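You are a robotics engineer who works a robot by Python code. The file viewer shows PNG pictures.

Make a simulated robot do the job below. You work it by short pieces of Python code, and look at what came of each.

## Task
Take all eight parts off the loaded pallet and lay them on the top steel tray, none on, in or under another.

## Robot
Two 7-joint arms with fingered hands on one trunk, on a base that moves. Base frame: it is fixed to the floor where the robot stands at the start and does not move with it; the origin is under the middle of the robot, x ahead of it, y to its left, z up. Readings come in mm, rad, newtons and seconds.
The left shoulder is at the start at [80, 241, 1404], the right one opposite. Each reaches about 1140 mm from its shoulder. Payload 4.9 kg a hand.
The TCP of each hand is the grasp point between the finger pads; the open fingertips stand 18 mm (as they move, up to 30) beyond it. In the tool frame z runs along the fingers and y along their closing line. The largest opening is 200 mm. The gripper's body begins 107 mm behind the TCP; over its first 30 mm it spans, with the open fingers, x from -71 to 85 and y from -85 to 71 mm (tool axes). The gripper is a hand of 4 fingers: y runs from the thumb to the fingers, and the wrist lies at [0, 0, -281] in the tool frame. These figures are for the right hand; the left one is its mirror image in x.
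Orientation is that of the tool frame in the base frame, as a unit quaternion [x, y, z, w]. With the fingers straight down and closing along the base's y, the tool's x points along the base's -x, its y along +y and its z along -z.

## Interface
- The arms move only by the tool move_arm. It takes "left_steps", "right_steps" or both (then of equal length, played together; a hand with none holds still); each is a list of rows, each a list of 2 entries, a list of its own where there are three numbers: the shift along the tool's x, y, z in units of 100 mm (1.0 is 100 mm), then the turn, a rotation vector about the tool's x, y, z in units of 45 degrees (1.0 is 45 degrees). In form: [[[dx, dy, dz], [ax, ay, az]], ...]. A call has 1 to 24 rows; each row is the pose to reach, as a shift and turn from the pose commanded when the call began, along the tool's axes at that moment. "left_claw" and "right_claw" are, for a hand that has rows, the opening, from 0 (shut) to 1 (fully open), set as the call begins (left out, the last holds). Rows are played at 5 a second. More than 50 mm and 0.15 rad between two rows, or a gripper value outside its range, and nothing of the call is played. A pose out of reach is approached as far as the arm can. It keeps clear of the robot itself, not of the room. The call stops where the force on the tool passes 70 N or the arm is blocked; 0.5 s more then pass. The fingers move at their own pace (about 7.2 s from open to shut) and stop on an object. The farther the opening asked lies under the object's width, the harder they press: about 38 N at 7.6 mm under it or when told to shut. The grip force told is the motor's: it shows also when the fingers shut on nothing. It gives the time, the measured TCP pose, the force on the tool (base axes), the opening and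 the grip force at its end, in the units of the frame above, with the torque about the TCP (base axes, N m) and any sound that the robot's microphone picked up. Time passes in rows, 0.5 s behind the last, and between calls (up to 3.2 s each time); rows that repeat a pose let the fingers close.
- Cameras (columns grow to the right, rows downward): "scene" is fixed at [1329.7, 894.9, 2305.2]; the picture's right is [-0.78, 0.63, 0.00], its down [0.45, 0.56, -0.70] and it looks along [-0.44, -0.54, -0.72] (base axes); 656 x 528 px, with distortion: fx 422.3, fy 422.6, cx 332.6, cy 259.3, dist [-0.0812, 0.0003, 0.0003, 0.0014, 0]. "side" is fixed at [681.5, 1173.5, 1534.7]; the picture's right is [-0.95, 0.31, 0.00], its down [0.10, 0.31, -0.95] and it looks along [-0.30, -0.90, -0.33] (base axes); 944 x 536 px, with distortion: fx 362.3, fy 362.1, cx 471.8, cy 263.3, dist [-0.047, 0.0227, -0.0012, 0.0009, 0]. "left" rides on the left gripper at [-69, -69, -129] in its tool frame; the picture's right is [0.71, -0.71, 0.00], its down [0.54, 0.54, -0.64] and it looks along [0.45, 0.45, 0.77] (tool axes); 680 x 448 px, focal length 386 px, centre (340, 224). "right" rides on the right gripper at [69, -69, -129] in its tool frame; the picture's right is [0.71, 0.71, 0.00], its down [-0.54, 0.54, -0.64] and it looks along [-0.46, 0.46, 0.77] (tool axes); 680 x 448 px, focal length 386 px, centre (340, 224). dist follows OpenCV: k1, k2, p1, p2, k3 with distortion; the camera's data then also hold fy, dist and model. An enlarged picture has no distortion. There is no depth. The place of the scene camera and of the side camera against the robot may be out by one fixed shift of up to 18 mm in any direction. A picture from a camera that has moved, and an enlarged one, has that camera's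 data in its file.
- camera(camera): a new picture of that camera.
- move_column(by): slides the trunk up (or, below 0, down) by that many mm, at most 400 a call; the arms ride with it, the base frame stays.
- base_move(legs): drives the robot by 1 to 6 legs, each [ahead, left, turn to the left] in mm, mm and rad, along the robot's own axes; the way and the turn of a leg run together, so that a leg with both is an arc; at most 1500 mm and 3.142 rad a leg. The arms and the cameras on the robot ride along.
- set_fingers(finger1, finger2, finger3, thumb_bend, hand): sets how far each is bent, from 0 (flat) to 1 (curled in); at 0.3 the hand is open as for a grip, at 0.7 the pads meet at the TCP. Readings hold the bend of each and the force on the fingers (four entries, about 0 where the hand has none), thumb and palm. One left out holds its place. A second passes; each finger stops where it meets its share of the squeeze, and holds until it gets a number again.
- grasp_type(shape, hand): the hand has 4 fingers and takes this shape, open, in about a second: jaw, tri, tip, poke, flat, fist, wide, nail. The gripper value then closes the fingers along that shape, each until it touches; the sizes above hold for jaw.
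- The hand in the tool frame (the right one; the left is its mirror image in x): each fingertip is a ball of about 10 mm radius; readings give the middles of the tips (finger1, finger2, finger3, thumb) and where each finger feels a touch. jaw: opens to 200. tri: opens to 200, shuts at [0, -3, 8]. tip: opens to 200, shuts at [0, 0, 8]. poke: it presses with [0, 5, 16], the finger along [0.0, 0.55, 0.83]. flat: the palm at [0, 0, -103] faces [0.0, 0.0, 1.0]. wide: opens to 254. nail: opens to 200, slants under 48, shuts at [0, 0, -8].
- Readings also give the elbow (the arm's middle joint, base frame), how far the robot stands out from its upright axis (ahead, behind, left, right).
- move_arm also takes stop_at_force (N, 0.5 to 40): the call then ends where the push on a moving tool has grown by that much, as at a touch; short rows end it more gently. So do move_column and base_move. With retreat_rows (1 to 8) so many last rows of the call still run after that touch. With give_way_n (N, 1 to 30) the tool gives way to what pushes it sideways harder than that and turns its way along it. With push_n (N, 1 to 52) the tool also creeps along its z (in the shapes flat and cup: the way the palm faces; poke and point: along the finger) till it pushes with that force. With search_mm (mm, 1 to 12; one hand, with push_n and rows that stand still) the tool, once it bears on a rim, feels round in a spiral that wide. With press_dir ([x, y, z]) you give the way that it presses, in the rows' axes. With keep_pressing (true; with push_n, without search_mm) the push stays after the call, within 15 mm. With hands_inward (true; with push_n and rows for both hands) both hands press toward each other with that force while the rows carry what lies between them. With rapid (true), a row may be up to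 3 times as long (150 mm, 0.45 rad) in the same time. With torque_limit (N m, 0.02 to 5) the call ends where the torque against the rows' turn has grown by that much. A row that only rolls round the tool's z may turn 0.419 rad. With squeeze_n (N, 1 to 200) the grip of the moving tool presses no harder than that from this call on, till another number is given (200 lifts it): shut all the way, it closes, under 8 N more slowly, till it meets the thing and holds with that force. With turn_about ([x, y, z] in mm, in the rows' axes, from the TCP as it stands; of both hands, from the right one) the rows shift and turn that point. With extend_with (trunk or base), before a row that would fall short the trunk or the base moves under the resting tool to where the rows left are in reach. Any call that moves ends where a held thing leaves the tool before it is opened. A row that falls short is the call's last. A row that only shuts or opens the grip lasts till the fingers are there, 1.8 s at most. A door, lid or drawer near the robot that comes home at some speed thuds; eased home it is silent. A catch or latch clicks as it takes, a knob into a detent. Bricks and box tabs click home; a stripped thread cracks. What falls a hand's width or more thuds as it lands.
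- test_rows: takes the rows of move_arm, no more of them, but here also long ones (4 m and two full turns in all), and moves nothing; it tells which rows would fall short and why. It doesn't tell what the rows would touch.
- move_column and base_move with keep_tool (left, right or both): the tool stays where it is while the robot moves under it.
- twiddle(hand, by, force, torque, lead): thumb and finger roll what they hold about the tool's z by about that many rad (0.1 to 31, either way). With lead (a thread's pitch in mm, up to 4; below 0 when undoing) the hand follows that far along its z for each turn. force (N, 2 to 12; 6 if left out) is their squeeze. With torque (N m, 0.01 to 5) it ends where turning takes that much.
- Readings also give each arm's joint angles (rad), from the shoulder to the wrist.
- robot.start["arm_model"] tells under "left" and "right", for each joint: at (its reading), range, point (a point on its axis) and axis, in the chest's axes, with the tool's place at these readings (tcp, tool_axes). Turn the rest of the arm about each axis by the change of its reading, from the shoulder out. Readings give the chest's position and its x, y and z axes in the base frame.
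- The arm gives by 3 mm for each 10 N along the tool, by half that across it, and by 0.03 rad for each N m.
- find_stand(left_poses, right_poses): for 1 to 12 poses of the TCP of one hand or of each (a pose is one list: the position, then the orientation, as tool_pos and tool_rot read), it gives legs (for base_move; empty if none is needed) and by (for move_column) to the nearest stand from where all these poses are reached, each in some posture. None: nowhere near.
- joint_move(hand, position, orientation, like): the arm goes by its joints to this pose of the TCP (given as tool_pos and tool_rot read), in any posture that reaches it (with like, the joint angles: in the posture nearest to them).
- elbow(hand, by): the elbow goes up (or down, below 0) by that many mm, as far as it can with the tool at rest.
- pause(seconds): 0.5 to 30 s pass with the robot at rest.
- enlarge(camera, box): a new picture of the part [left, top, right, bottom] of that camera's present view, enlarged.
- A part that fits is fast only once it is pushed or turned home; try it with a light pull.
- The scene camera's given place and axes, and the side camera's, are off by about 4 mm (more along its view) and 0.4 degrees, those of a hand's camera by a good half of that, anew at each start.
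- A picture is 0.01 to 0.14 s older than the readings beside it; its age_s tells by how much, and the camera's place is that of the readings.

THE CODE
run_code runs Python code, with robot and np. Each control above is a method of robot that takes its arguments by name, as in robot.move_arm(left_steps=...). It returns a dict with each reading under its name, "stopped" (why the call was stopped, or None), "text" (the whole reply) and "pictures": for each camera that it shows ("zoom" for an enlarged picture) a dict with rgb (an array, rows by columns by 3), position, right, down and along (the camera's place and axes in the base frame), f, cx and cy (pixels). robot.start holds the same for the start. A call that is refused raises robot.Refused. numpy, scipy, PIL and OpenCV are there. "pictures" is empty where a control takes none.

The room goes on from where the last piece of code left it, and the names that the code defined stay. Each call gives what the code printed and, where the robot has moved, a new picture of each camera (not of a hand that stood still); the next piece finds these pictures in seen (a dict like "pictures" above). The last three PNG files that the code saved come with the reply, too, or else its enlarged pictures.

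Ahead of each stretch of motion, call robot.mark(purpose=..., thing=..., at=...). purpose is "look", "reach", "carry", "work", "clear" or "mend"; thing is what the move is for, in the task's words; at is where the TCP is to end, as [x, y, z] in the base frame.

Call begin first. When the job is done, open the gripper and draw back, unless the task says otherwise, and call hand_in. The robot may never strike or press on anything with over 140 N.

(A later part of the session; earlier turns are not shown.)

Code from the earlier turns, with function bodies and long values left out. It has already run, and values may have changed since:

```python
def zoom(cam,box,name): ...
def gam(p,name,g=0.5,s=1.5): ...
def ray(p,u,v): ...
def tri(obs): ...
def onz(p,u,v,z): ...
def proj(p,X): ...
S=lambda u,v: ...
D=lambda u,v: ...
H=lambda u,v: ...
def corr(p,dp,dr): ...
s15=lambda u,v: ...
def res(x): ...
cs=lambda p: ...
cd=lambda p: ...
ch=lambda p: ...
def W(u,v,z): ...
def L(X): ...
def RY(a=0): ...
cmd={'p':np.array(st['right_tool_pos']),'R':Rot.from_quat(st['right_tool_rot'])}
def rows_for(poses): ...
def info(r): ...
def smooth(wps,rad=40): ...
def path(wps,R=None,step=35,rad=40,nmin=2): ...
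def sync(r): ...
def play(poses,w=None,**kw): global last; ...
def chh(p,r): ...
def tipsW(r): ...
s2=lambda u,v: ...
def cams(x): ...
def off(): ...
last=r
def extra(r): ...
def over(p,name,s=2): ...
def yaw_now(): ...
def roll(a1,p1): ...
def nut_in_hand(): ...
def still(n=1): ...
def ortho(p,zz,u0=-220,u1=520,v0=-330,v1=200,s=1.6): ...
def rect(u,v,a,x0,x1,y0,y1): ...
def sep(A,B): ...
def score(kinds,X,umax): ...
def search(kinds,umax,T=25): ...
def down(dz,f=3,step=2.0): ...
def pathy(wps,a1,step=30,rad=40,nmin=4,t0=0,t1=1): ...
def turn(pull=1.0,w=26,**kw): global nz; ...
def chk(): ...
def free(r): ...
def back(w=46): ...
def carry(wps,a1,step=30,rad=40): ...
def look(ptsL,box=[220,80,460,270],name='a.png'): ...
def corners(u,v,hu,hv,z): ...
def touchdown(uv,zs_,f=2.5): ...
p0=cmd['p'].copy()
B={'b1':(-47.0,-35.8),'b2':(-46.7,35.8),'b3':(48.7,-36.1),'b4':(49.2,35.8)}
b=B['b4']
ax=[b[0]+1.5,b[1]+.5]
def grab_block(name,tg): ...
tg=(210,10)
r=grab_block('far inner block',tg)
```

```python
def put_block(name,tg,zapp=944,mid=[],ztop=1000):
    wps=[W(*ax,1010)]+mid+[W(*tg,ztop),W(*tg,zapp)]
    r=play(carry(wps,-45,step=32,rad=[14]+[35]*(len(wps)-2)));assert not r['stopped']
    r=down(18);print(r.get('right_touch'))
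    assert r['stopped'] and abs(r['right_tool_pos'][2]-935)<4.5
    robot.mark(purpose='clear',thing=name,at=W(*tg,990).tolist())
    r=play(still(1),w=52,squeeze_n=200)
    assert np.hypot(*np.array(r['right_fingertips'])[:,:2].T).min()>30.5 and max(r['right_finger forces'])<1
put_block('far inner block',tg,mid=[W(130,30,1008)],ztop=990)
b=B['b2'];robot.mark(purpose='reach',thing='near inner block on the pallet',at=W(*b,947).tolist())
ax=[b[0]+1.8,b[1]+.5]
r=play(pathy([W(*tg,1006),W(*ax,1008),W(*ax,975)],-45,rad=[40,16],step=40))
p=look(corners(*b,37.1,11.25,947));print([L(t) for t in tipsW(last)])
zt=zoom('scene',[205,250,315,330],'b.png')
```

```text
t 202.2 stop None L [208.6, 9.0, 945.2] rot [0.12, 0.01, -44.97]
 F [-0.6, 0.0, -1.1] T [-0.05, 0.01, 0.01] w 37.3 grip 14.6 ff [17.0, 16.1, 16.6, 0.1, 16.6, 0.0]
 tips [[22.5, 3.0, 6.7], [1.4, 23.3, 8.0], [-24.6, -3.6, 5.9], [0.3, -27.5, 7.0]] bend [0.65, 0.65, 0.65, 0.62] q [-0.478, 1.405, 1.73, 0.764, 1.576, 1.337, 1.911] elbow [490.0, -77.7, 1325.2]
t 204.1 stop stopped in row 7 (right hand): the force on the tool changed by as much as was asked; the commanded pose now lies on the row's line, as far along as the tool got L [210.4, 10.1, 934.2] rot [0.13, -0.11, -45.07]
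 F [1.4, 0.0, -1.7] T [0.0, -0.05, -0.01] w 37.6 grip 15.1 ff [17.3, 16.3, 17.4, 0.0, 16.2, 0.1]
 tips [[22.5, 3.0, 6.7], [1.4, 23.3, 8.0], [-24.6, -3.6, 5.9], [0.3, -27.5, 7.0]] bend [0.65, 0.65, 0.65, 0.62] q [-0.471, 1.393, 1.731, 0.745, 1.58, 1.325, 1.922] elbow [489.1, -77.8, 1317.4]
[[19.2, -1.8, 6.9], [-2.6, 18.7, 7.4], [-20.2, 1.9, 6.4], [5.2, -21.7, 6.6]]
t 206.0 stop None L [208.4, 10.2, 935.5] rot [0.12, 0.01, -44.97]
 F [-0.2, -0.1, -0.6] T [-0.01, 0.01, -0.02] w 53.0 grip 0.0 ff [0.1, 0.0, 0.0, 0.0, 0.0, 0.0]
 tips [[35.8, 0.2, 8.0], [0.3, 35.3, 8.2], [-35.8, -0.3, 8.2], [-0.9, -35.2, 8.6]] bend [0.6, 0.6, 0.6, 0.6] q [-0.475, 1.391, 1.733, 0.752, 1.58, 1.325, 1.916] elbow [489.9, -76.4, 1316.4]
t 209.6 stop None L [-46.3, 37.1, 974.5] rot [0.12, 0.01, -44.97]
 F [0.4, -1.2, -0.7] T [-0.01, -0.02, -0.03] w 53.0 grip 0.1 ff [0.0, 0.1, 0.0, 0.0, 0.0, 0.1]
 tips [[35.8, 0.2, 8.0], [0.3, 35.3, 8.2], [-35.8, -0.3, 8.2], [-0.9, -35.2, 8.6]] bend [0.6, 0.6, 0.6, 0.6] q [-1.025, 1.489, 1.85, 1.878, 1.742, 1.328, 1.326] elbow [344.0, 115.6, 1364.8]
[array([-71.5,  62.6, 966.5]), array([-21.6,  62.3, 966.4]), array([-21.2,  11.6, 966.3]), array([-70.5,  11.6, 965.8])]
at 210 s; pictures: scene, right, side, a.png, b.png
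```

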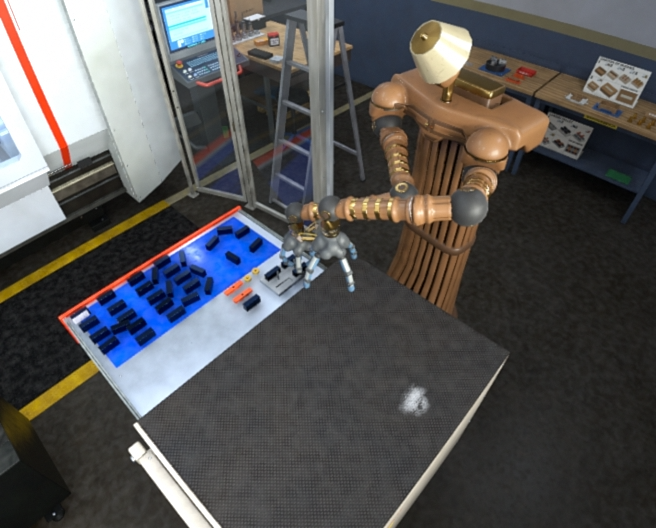

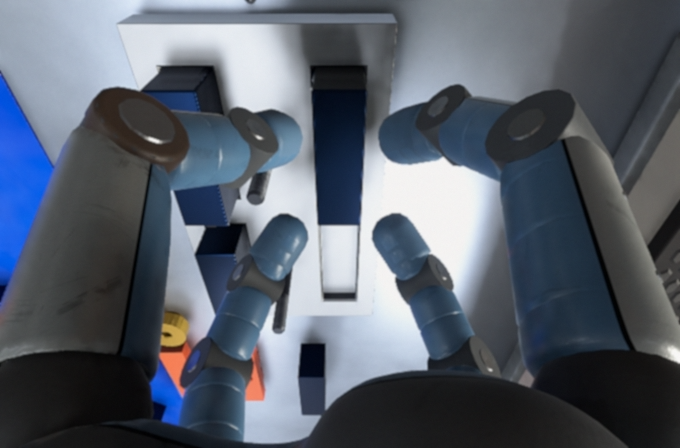

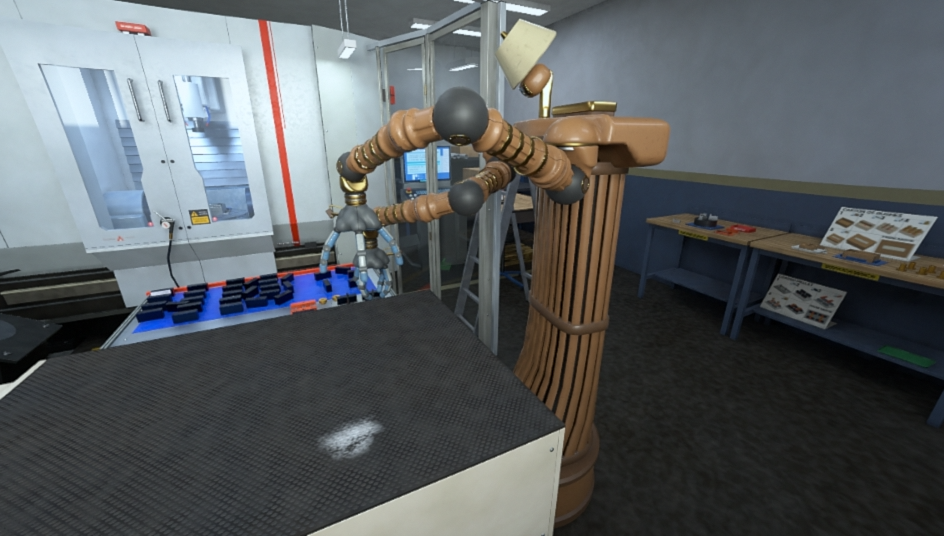

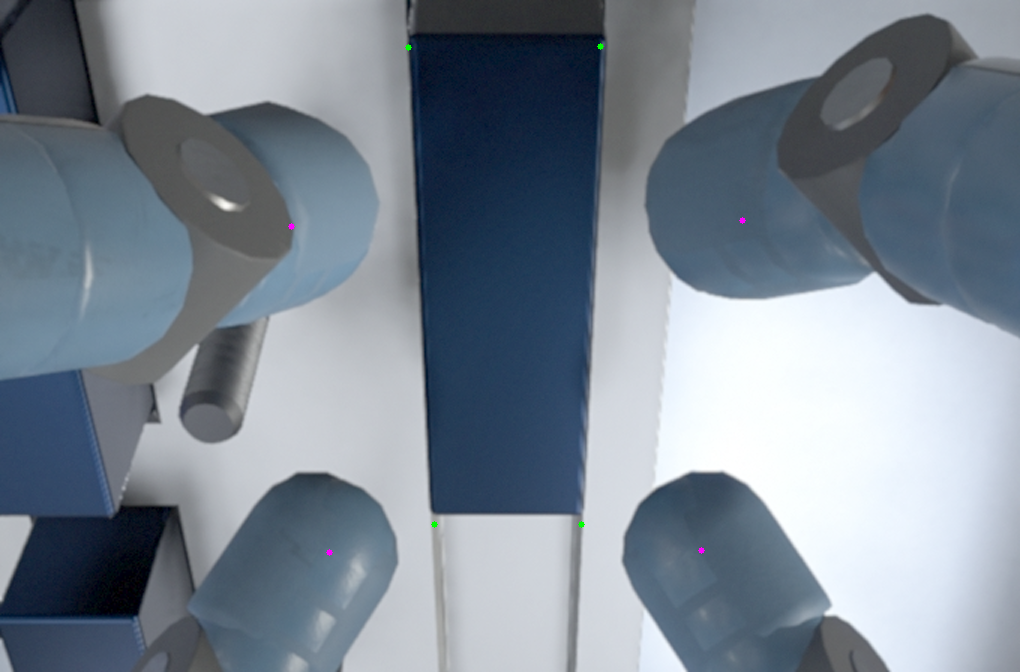

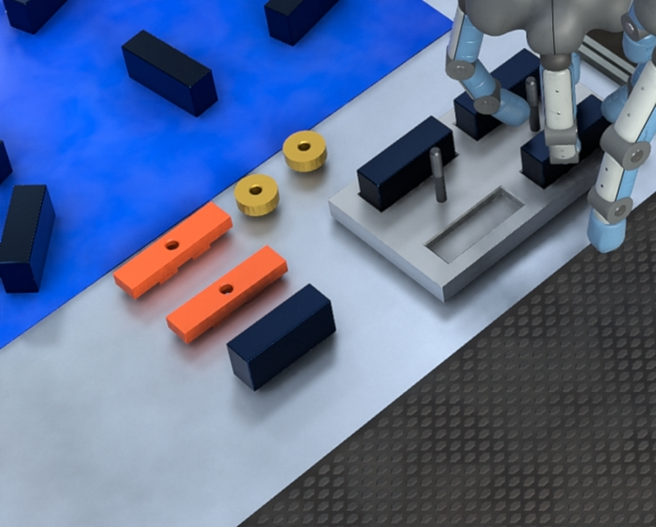

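```python
tg=(210,77)
r=grab_block('near inner block',tg);assert not r['stopped']
t=robot.test_rows(right_steps=rows_for(carry([W(*ax,1010),W(130,50,1008),W(*tg,990),W(*tg,944)],-45,step=32,rad=[14,35,35])));print(t['text'])
assert 'every row' in t['text']
put_block('near inner block',tg,mid=[W(130,50,1008)],ztop=990,zapp=942)
b=B['b3'];robot.mark(purpose='reach',thing='far outer block on the pallet',at=W(*b,947).tolist())
ax=[b[0]+1.2,b[1]+.5]
r=play(pathy([W(*tg,1006),W(*ax,1008),W(*ax,975)],-45,rad=[40,16],step=38))
p=look(corners(*b,37.1,11.25,947));print([L(t) for t in tipsW(last)])
zt=zoom('scene',[205,250,315,330],'b.png')
```

```text
t 210.7 stop None L [-47.7, 35.8, 947.8] rot [0.12, 0.01, -44.97]
 F [-0.2, -0.6, -0.2] T [-0.03, -0.05, 0.0] w 53.0 grip 0.1 ff [0.0, 0.1, 0.0, 0.0, 0.1, 0.0]
 tips [[35.8, 0.2, 8.0], [0.3, 35.3, 8.2], [-35.8, -0.3, 8.2], [-0.9, -35.2, 8.6]] bend [0.6, 0.6, 0.6, 0.6] q [-1.014, 1.459, 1.885, 1.852, 1.777, 1.3, 1.328] elbow [347.9, 111.4, 1347.0]
t 212.4 stop None L [-48.2, 35.4, 947.5] rot [0.0, 0.0, -44.97]
 F [-0.7, -1.2, -0.1] T [-0.06, 0.03, 0.08] w 34.2 grip 14.9 ff [9.7, 9.8, 8.0, 0.0, 12.9, 0.0]
 tips [[25.4, 3.2, 7.1], [3.2, 26.0, 6.5], [-23.0, -3.3, 5.5], [-0.1, -25.3, 8.0]] bend [0.64, 0.64, 0.66, 0.64] q [-1.016, 1.459, 1.887, 1.854, 1.777, 1.3, 1.326] elbow [347.9, 111.4, 1347.0]
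[[21.1, -2.4, 6.8], [-2.1, 19.9, 6.3], [-18.2, 2.3, 5.6], [5.1, -19.6, 7.6]]
t 213.5 stop None L [-46.0, 36.4, 959.5] rot [0.12, 0.01, -44.97]
 F [-1.0, 0.4, -1.6] T [0.03, 0.0, -0.01] w 34.6 grip 15.5 ff [13.9, 12.3, 11.1, 0.0, 15.1, 0.0]
 tips [[25.4, 3.2, 7.1], [2.2, 24.9, 7.3], [-23.0, -3.3, 5.5], [-0.1, -25.3, 8.0]] bend [0.64, 0.64, 0.65, 0.63] q [-1.018, 1.475, 1.873, 1.864, 1.761, 1.311, 1.325] elbow [346.8, 116.1, 1358.0]
[[21.1, -2.3, 7.3], [-2.7, 19.8, 6.7], [-19.3, 2.6, 5.3], [5.8, -20.4, 8.5]]
every row is in reach
right fingertips at the last pose, as now bent (base frame): [[863.0, -68.0, 938.0], [896.0, -65.0, 938.0], [899.0, -103.0, 939.0], [867.0, -106.0, 937.0]]
t 218.0 stop None L [208.7, 76.2, 943.3] rot [0.12, 0.01, -44.97]
 F [0.0, 0.1, -2.1] T [0.01, -0.02, 0.03] w 34.7 grip 14.7 ff [16.4, 15.4, 13.3, 0.0, 18.6, 0.0]
 tips [[24.8, 3.2, 6.8], [0.8, 25.5, 7.2], [-24.6, -2.3, 5.8], [0.6, -24.2, 7.5]] bend [0.64, 0.64, 0.65, 0.63] q [-0.557, 1.401, 1.745, 0.757, 1.564, 1.323, 1.998] elbow [474.1, -42.0, 1328.5]
t 219.8 stop stopped in row 7 (right hand): the force on the tool changed by as much as was asked; the commanded pose now lies on the row's line, as far along as the tool got L [207.7, 77.1, 935.3] rot [0.13, -0.11, -44.97]
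 F [0.7, -0.7, -1.1] T [0.03, -0.05, 0.01] w 34.7 grip 14.8 ff [16.4, 16.4, 14.0, 0.0, 18.9, 0.1]
 tips [[24.8, 3.2, 6.8], [0.8, 25.5, 7.2], [-24.6, -2.3, 5.8], [-0.1, -24.3, 7.6]] bend [0.64, 0.64, 0.65, 0.63] q [-0.553, 1.393, 1.747, 0.749, 1.567, 1.314, 2.002] elbow [473.9, -44.9, 1323.6]
[[21.0, -1.5, 7.0], [-2.9, 21.0, 6.9], [-20.4, 3.7, 5.9], [3.6, -19.6, 6.3]]
t 221.0 stop None L [207.6, 76.5, 934.1] rot [0.12, 0.01, -44.97]
 F [-0.1, -0.3, -0.5] T [0.02, -0.02, 0.04] w 52.8 grip 0.0 ff [0.0, 0.0, 0.0, 0.0, 0.0, 0.1]
 tips [[36.1, 1.8, 8.1], [-0.4, 35.9, 8.8], [-36.0, 0.2, 8.2], [-0.6, -36.0, 8.0]] bend [0.59, 0.6, 0.6, 0.59] q [-0.553, 1.393, 1.747, 0.747, 1.566, 1.316, 2.002] elbow [473.3, -48.5, 1321.5]
t 224.3 stop None L [48.9, -35.8, 973.7] rot [0.12, 0.01, -44.97]
 F [-0.2, -0.5, -0.2] T [0.0, -0.04, -0.01] w 52.9 grip 0.0 ff [0.0, 0.1, 0.0, 0.1, 0.0, 0.0]
 tips [[36.3, 0.7, 8.2], [-0.4, 35.9, 8.8], [-36.0, 0.2, 8.2], [-0.6, -36.0, 8.0]] bend [0.6, 0.6, 0.6, 0.59] q [-0.766, 1.489, 1.815, 1.555, 1.656, 1.323, 1.401] elbow [428.1, 39.5, 1362.2]
[array([ 23.7,  -9.6, 965.5]), array([ 74.6, -10.7, 965. ]), array([ 74.5, -61.1, 965.5]), array([ 23.9, -61.7, 965.6])]
at 224 s; pictures: scene, right, side, a.png, b.png
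```

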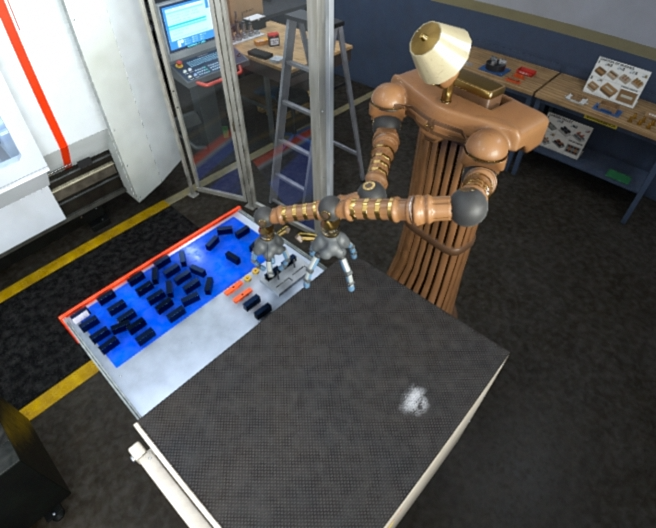

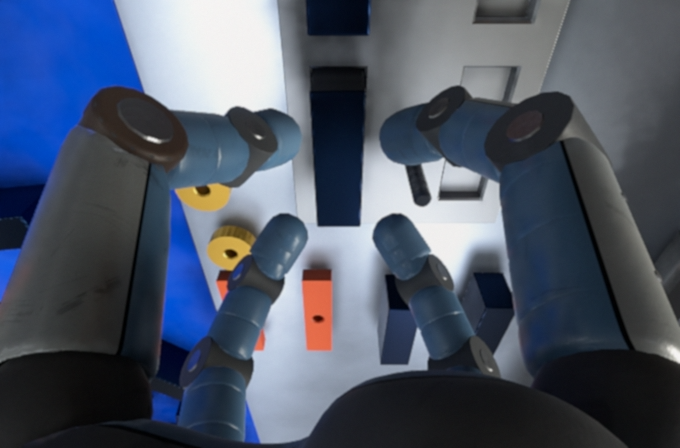

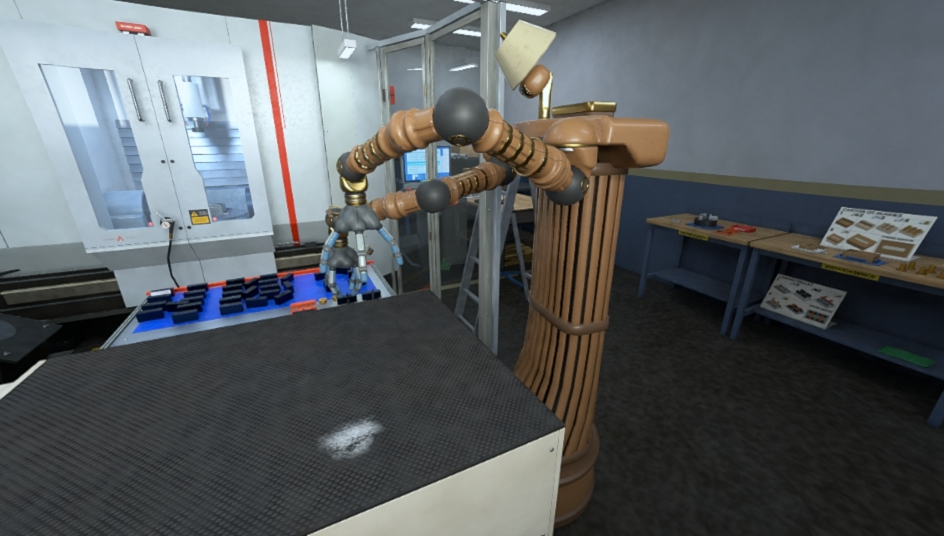

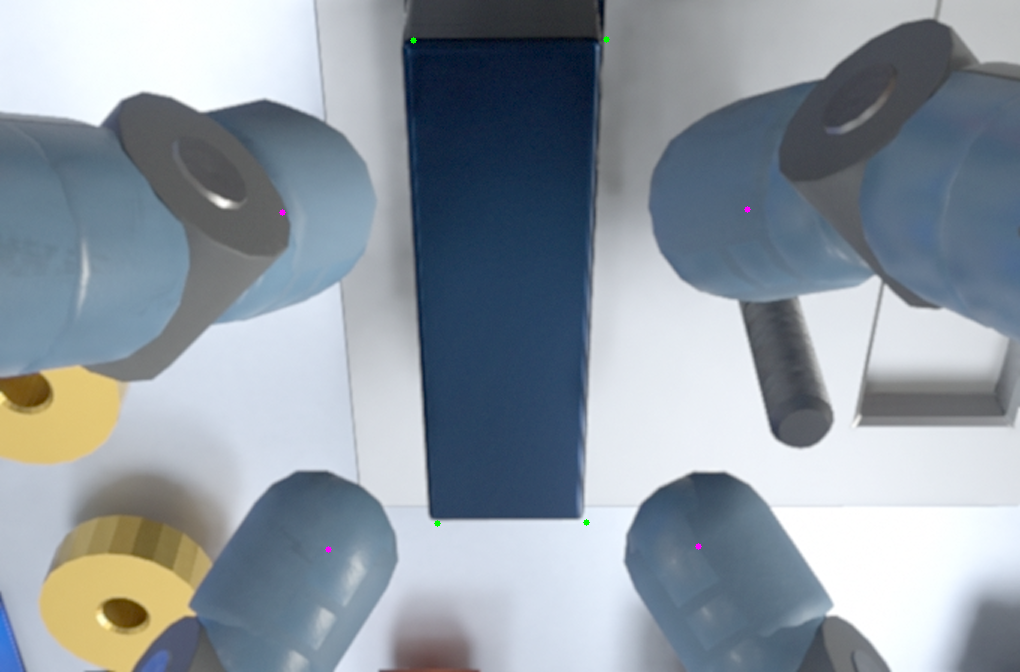

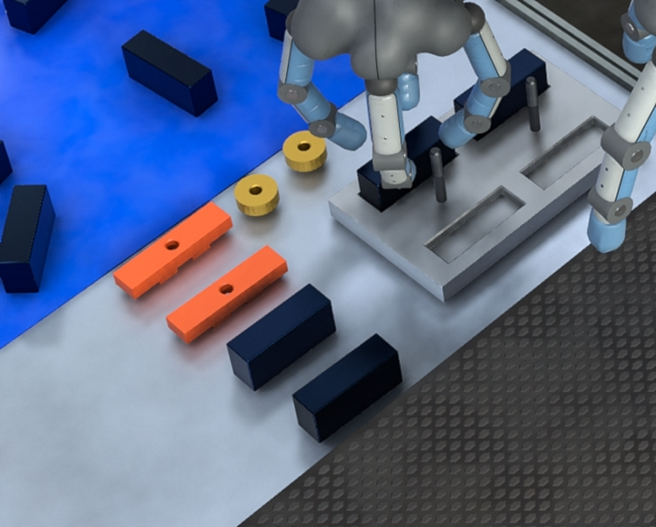

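```python
def put_block(name,tg,zlift=990):
    r=play(carry([W(*ax,zlift),W(*tg,zlift),W(*tg,942)],-45,step=28,rad=[22,30]));assert not r['stopped']
    r=down(16);print(r.get('right_touch'))
    assert r['stopped'] and abs(r['right_tool_pos'][2]-935)<3.5
    robot.mark(purpose='clear',thing=name,at=W(*tg,990).tolist())
    r=play(still(1),w=52,squeeze_n=200)
    assert np.hypot(*np.array(r['right_fingertips'])[:,:2].T).min()>30.5 and max(r['right_finger forces'])<1
tg=(12,-113);ax[1]-=.5
r=grab_block('far outer block',tg);assert not r['stopped']
put_block('far outer block',tg)
b=B['b1'];robot.mark(purpose='reach',thing='near outer block on the pallet',at=W(*b,947).tolist())
ax=[b[0]+1.2,b[1]+.5]
r=play(pathy([W(*tg,1000),W(*ax,1003),W(*ax,975)],-45,rad=[30,16],step=34))
p=look(corners(*b,37.1,11.25,947));print([L(t) for t in tipsW(last)])
zt=zoom('scene',[205,240,315,330],'b.png')
```

```text
t 225.5 stop None L [50.2, -37.3, 945.8] rot [0.12, 0.01, -44.97]
 F [-0.5, 0.2, 0.7] T [0.01, 0.0, 0.0] w 52.9 grip 0.0 ff [0.0, 0.1, 0.0, 0.0, 0.0, 0.0]
 tips [[36.3, 0.7, 8.2], [-0.4, 35.9, 8.8], [-36.0, 0.2, 8.2], [-0.6, -36.0, 8.0]] bend [0.6, 0.6, 0.6, 0.59] q [-0.756, 1.457, 1.843, 1.531, 1.682, 1.293, 1.405] elbow [431.0, 36.1, 1345.0]
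t 227.0 stop None L [48.5, -36.8, 945.3] rot [0.0, 0.0, -44.97]
 F [-2.0, -0.5, -0.7] T [0.01, 0.02, 0.06] w 36.9 grip 15.3 ff [11.5, 9.6, 9.5, 0.0, 11.8, 0.1]
 tips [[23.7, 3.6, 6.6], [2.4, 25.4, 6.5], [-23.3, -4.3, 6.7], [0.3, -26.3, 7.5]] bend [0.65, 0.65, 0.66, 0.63] q [-0.756, 1.456, 1.843, 1.531, 1.681, 1.293, 1.405] elbow [429.0, 34.3, 1345.5]
[[18.9, -0.9, 7.4], [-2.1, 19.2, 6.5], [-17.5, 1.5, 4.8], [5.3, -20.7, 6.8]]
t 228.8 stop None L [48.5, -37.1, 958.7] rot [0.12, 0.01, -44.97]
 F [0.3, 0.1, -1.6] T [0.03, -0.01, 0.01] w 36.5 grip 14.8 ff [16.7, 12.6, 13.9, 0.0, 15.2, 0.1]
 tips [[23.6, 3.1, 7.1], [2.4, 25.4, 6.5], [-23.0, -3.0, 5.1], [0.3, -26.3, 7.5]] bend [0.65, 0.65, 0.66, 0.63] q [-0.761, 1.473, 1.833, 1.546, 1.67, 1.304, 1.401] elbow [427.7, 37.1, 1354.5]
[[19.4, -1.8, 7.5], [-2.3, 19.9, 5.7], [-17.8, 1.1, 5.6], [4.9, -21.0, 6.7]]
t 231.7 stop None L [12.4, -113.3, 940.4] rot [0.12, 0.01, -44.97]
 F [0.0, 0.2, -1.8] T [0.0, -0.01, 0.0] w 37.6 grip 14.6 ff [17.8, 15.4, 16.6, 0.1, 16.4, 0.1]
 tips [[23.6, 3.1, 7.1], [1.7, 25.2, 6.5], [-23.0, -3.0, 5.1], [0.2, -25.8, 6.3]] bend [0.65, 0.65, 0.65, 0.62] q [-0.667, 1.447, 1.845, 1.606, 1.714, 1.3, 1.236] elbow [450.6, -1.8, 1338.1]
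t 233.4 stop stopped in row 6 (right hand): the force on the tool changed by as much as was asked; the commanded pose now lies on the row's line, as far along as the tool got L [11.1, -114.4, 933.5] rot [0.13, -0.11, -44.97]
 F [-0.5, -0.1, -0.8] T [0.05, -0.05, -0.02] w 37.1 grip 15.2 ff [17.7, 16.3, 17.2, 0.0, 16.9, 0.1]
 tips [[23.6, 3.1, 7.1], [1.7, 25.2, 6.5], [-23.0, -3.0, 5.1], [-0.2, -26.4, 7.5]] bend [0.65, 0.65, 0.65, 0.62] q [-0.665, 1.44, 1.855, 1.606, 1.724, 1.292, 1.23] elbow [452.2, -1.0, 1336.7]
[[18.4, -1.6, 7.0], [-3.5, 20.2, 6.4], [-19.4, 2.0, 5.8], [5.7, -21.6, 7.4]]
t 235.0 stop None L [11.2, -114.3, 933.0] rot [0.12, 0.01, -44.97]
 F [0.4, -0.4, -0.2] T [0.0, -0.01, -0.02] w 51.9 grip 0.1 ff [0.0, 0.0, 0.0, 0.0, 0.2, 0.0]
 tips [[36.2, -0.1, 8.0], [-0.1, 35.5, 7.4], [-36.0, 0.0, 9.1], [0.2, -35.2, 8.4]] bend [0.6, 0.6, 0.6, 0.6] q [-0.663, 1.438, 1.855, 1.602, 1.723, 1.292, 1.232] elbow [452.2, -1.0, 1336.7]
t 237.1 stop None L [-46.0, -36.1, 973.9] rot [0.12, 0.01, -44.97]
 F [0.3, 0.7, 0.0] T [-0.01, -0.03, 0.0] w 51.9 grip 0.0 ff [0.1, 0.0, 0.1, 0.0, 0.0, 0.0]
 tips [[36.2, -0.1, 8.0], [-0.1, 35.5, 7.4], [-36.0, 0.0, 9.1], [0.2, -35.2, 8.4]] bend [0.6, 0.6, 0.6, 0.6] q [-0.883, 1.518, 1.862, 1.868, 1.716, 1.306, 1.199] elbow [394.7, 79.9, 1372.0]
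[array([-71.7, -10.6, 965.9]), array([-20.9, -11. , 966.6]), array([-20.6, -61.5, 964.8]), array([-71. , -60.8, 965.4])]
at 237 s; pictures: scene, right, side, a.png, b.png
```

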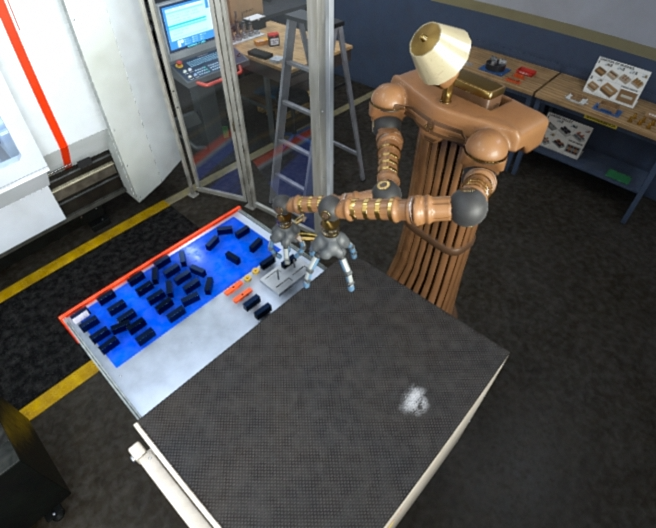

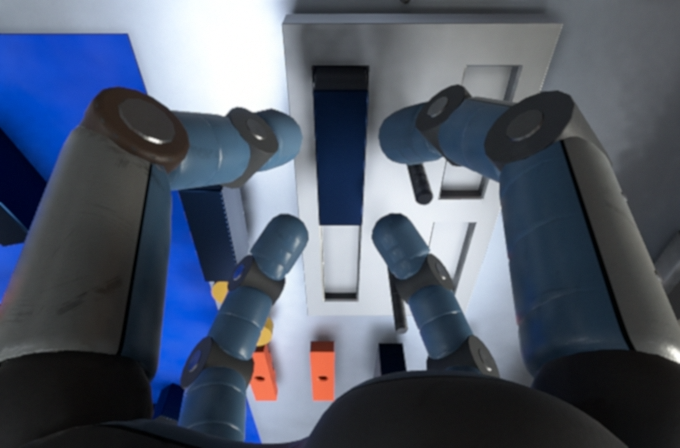

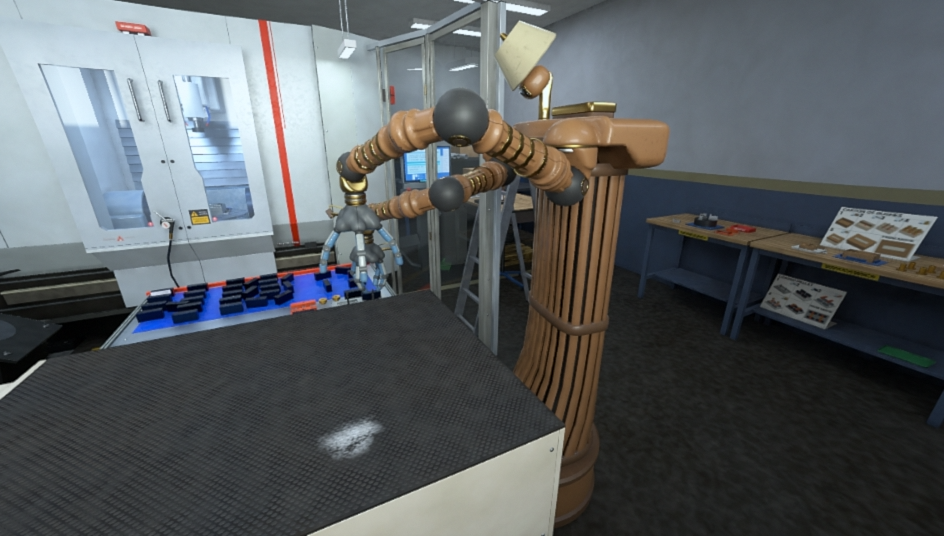

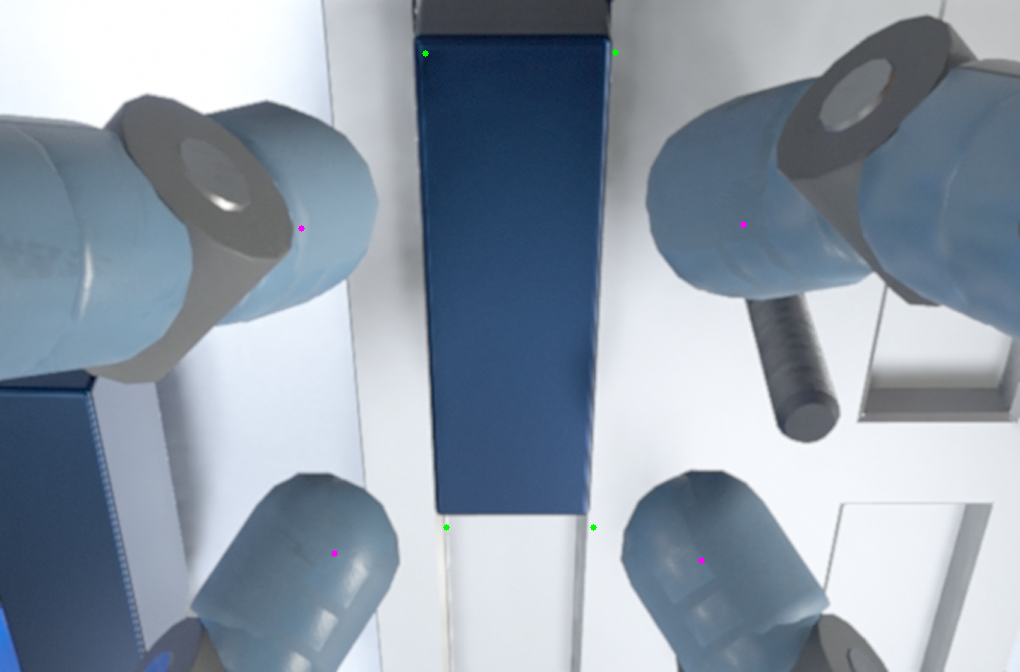

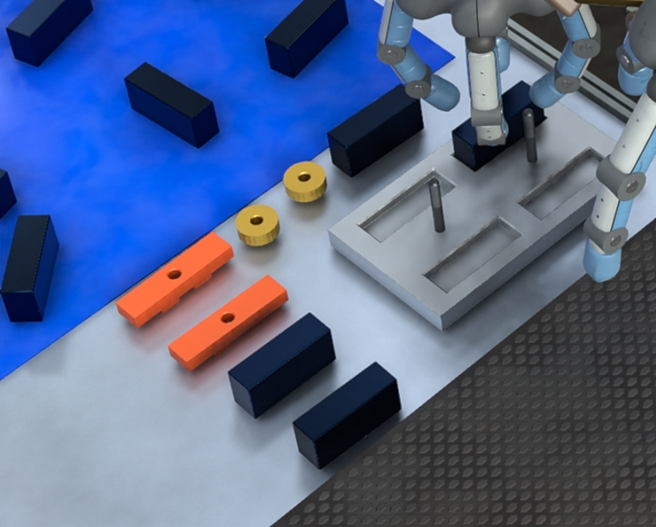

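```python
tg=(-77,-113)
r=grab_block('near outer block',tg);assert not r['stopped']
put_block('near outer block',tg)
home=W(-140,-230,1160)
robot.mark(purpose='clear',thing='near outer block',at=home.tolist())
r=play(pathy([W(*tg,1030),home],-45,rad=50,step=36),w=200)
zt=zoom('scene',[210,240,320,330],'a.png');gam(zt,'a.png',g=.7,s=1.5)
zs=zoom('side',[275,270,395,325],'b.png')
zt2=zoom('scene',[40,190,340,430],'c.png')
```

```text
t 238.2 stop None L [-46.1, -35.2, 948.8] rot [0.12, 0.01, -44.97]
 F [-0.9, -0.7, 0.0] T [0.02, 0.01, 0.02] w 51.9 grip 0.0 ff [0.0, 0.0, 0.0, 0.1, 0.0, 0.0]
 tips [[36.2, -0.1, 8.0], [-0.1, 35.5, 7.4], [-36.0, 0.0, 9.1], [0.2, -35.2, 8.4]] bend [0.6, 0.6, 0.6, 0.6] q [-0.878, 1.48, 1.887, 1.845, 1.754, 1.292, 1.206] elbow [393.2, 74.7, 1355.1]
t 239.7 stop None L [-47.9, -34.7, 947.6] rot [0.0, 0.0, -44.97]
 F [-0.4, -1.0, 0.0] T [-0.05, -0.06, 0.07] w 36.8 grip 14.9 ff [10.4, 11.0, 10.0, 0.0, 12.5, 0.1]
 tips [[25.0, 3.0, 5.4], [3.3, 23.8, 5.8], [-23.2, -3.0, 6.3], [0.0, -26.6, 7.4]] bend [0.65, 0.65, 0.65, 0.63] q [-0.88, 1.478, 1.888, 1.845, 1.756, 1.29, 1.204] elbow [395.8, 77.7, 1351.0]
[[19.8, -2.2, 5.6], [-1.7, 19.0, 5.5], [-19.2, 1.7, 6.8], [4.8, -20.9, 7.3]]
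t 240.8 stop None L [-46.7, -35.0, 959.5] rot [0.12, 0.01, -44.97]
 F [-0.4, 0.6, -1.5] T [0.0, 0.01, -0.03] w 36.8 grip 14.9 ff [13.7, 12.7, 12.0, 0.0, 14.3, 0.0]
 tips [[25.4, 2.6, 7.7], [3.3, 23.4, 7.0], [-23.2, -3.0, 6.3], [0.0, -26.6, 7.4]] bend [0.65, 0.65, 0.65, 0.63] q [-0.883, 1.496, 1.874, 1.857, 1.74, 1.3, 1.203] elbow [390.9, 80.2, 1357.7]
[[20.2, -2.4, 6.4], [-2.0, 19.2, 6.7], [-18.3, 2.5, 6.3], [5.0, -20.3, 6.1]]
t 242.9 stop None L [-77.8, -113.6, 942.4] rot [0.12, 0.01, -44.97]
 F [-1.0, 0.4, -1.8] T [0.0, 0.0, -0.02] w 37.5 grip 15.2 ff [16.2, 15.8, 15.3, 0.1, 16.9, 0.1]
 tips [[24.2, 2.4, 6.1], [2.4, 24.5, 6.5], [-24.7, -2.6, 6.1], [0.0, -26.6, 7.4]] bend [0.65, 0.65, 0.65, 0.62] q [-0.754, 1.456, 1.89, 1.883, 1.789, 1.306, 1.033] elbow [428.9, 34.0, 1344.1]
t 244.6 stop stopped in row 6 (right hand): the force on the tool changed by as much as was asked; the commanded pose now lies on the row's line, as far along as the tool got L [-78.0, -114.3, 935.3] rot [0.12, 0.01, -44.97]
 F [0.3, 0.2, -1.7] T [0.01, -0.01, 0.01] w 37.5 grip 15.2 ff [16.4, 16.2, 15.4, 0.1, 17.4, 0.0]
 tips [[25.4, 2.2, 5.8], [2.4, 24.5, 6.5], [-24.7, -2.6, 6.1], [0.0, -26.6, 7.4]] bend [0.65, 0.65, 0.65, 0.62] q [-0.75, 1.449, 1.899, 1.874, 1.798, 1.297, 1.035] elbow [432.4, 32.5, 1340.1]
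[[19.4, -3.2, 5.9], [-2.9, 19.9, 6.9], [-18.9, 3.0, 6.0], [5.6, -20.9, 6.8]]
t 245.9 stop None L [-78.2, -111.7, 936.0] rot [0.12, 0.01, -44.97]
 F [0.0, 0.4, -0.2] T [0.01, 0.01, -0.01] w 53.9 grip 0.0 ff [0.0, 0.0, 0.1, 0.1, 0.1, 0.0]
 tips [[35.7, 0.8, 8.2], [0.9, 35.1, 7.5], [-36.2, -0.1, 9.0], [-0.8, -35.0, 7.8]] bend [0.6, 0.6, 0.6, 0.59] q [-0.75, 1.449, 1.899, 1.874, 1.798, 1.297, 1.037] elbow [432.4, 32.5, 1340.1]
t 248.6 stop None L [-140.9, -230.8, 1158.1] rot [0.23, 0.02, -44.97]
 F [0.3, -0.1, -0.7] T [0.0, -0.02, 0.01] w 198.2 grip 0.0 ff [0.0, 0.0, 0.0, 0.1, 0.0, 0.1]
 tips [[110.1, 0.1, 7.9], [-0.2, 110.2, 7.9], [-108.9, -0.2, 8.0], [-0.2, -110.1, 8.5]] bend [0.3, 0.3, 0.3, 0.29] q [-0.564, 1.691, 1.583, 2.004, 1.471, 1.51, 0.775] elbow [479.0, -38.5, 1463.5]
at 249 s; pictures: scene, right, side, a.png, b.png, c.png
```

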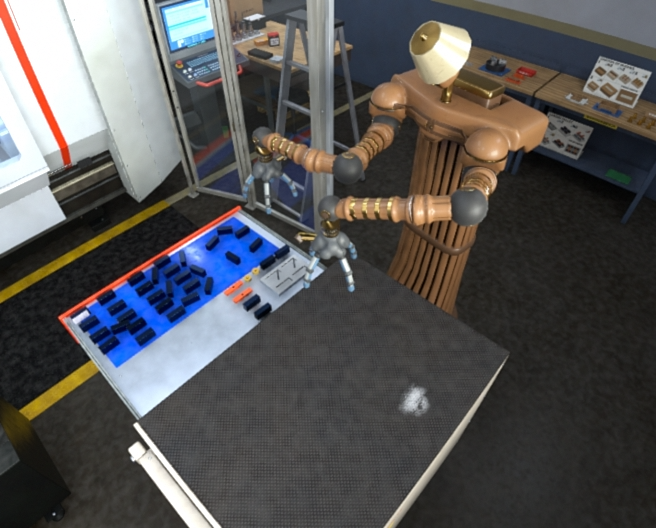

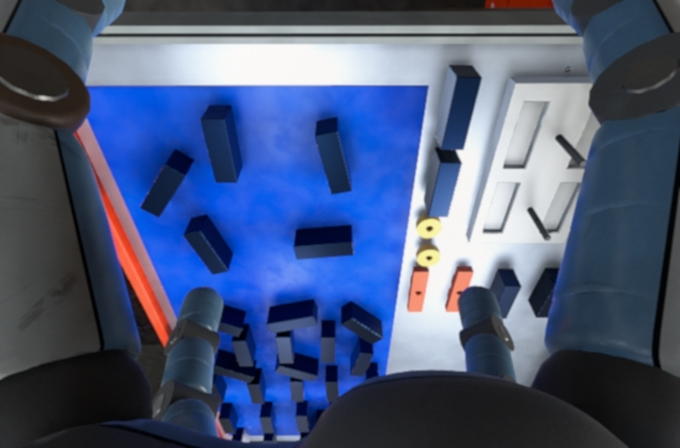

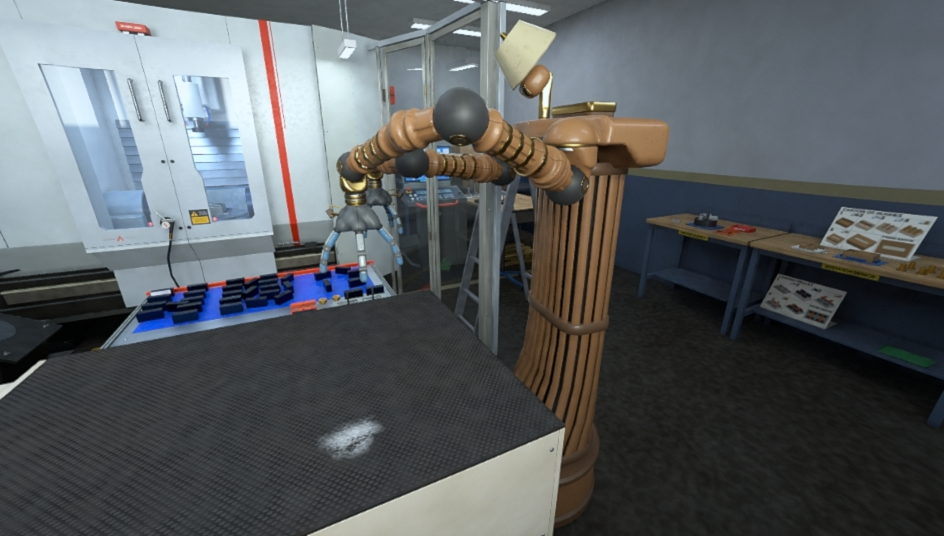

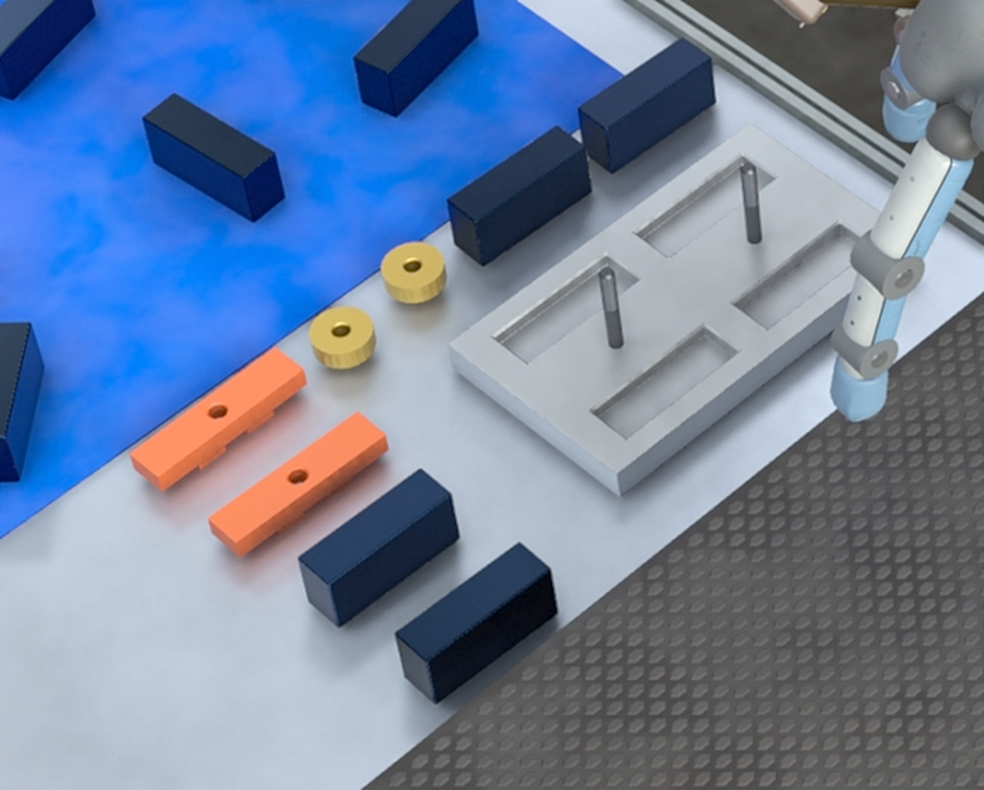

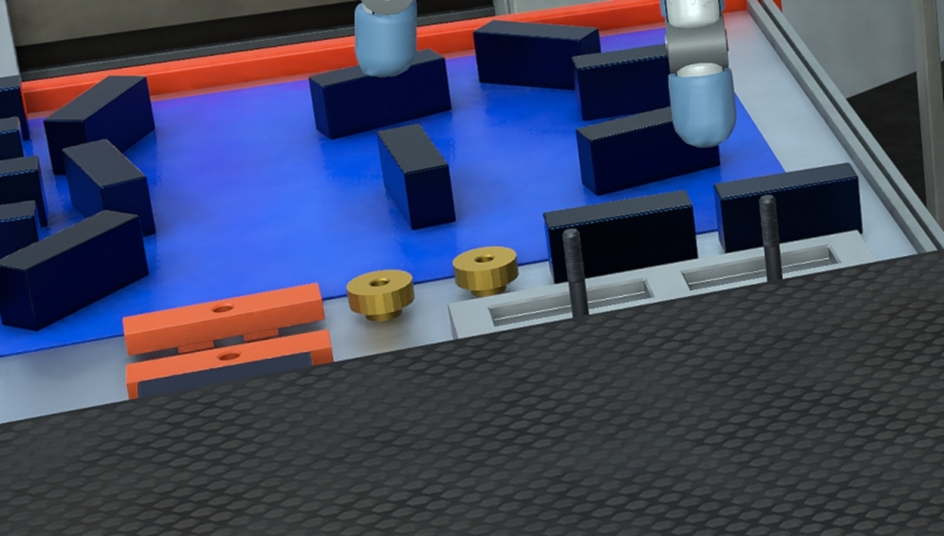

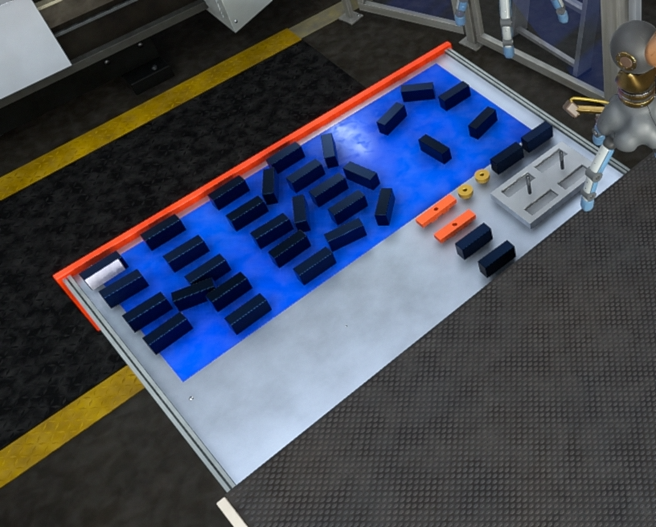

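Request:
hand_in()

```text
Handed in.
```

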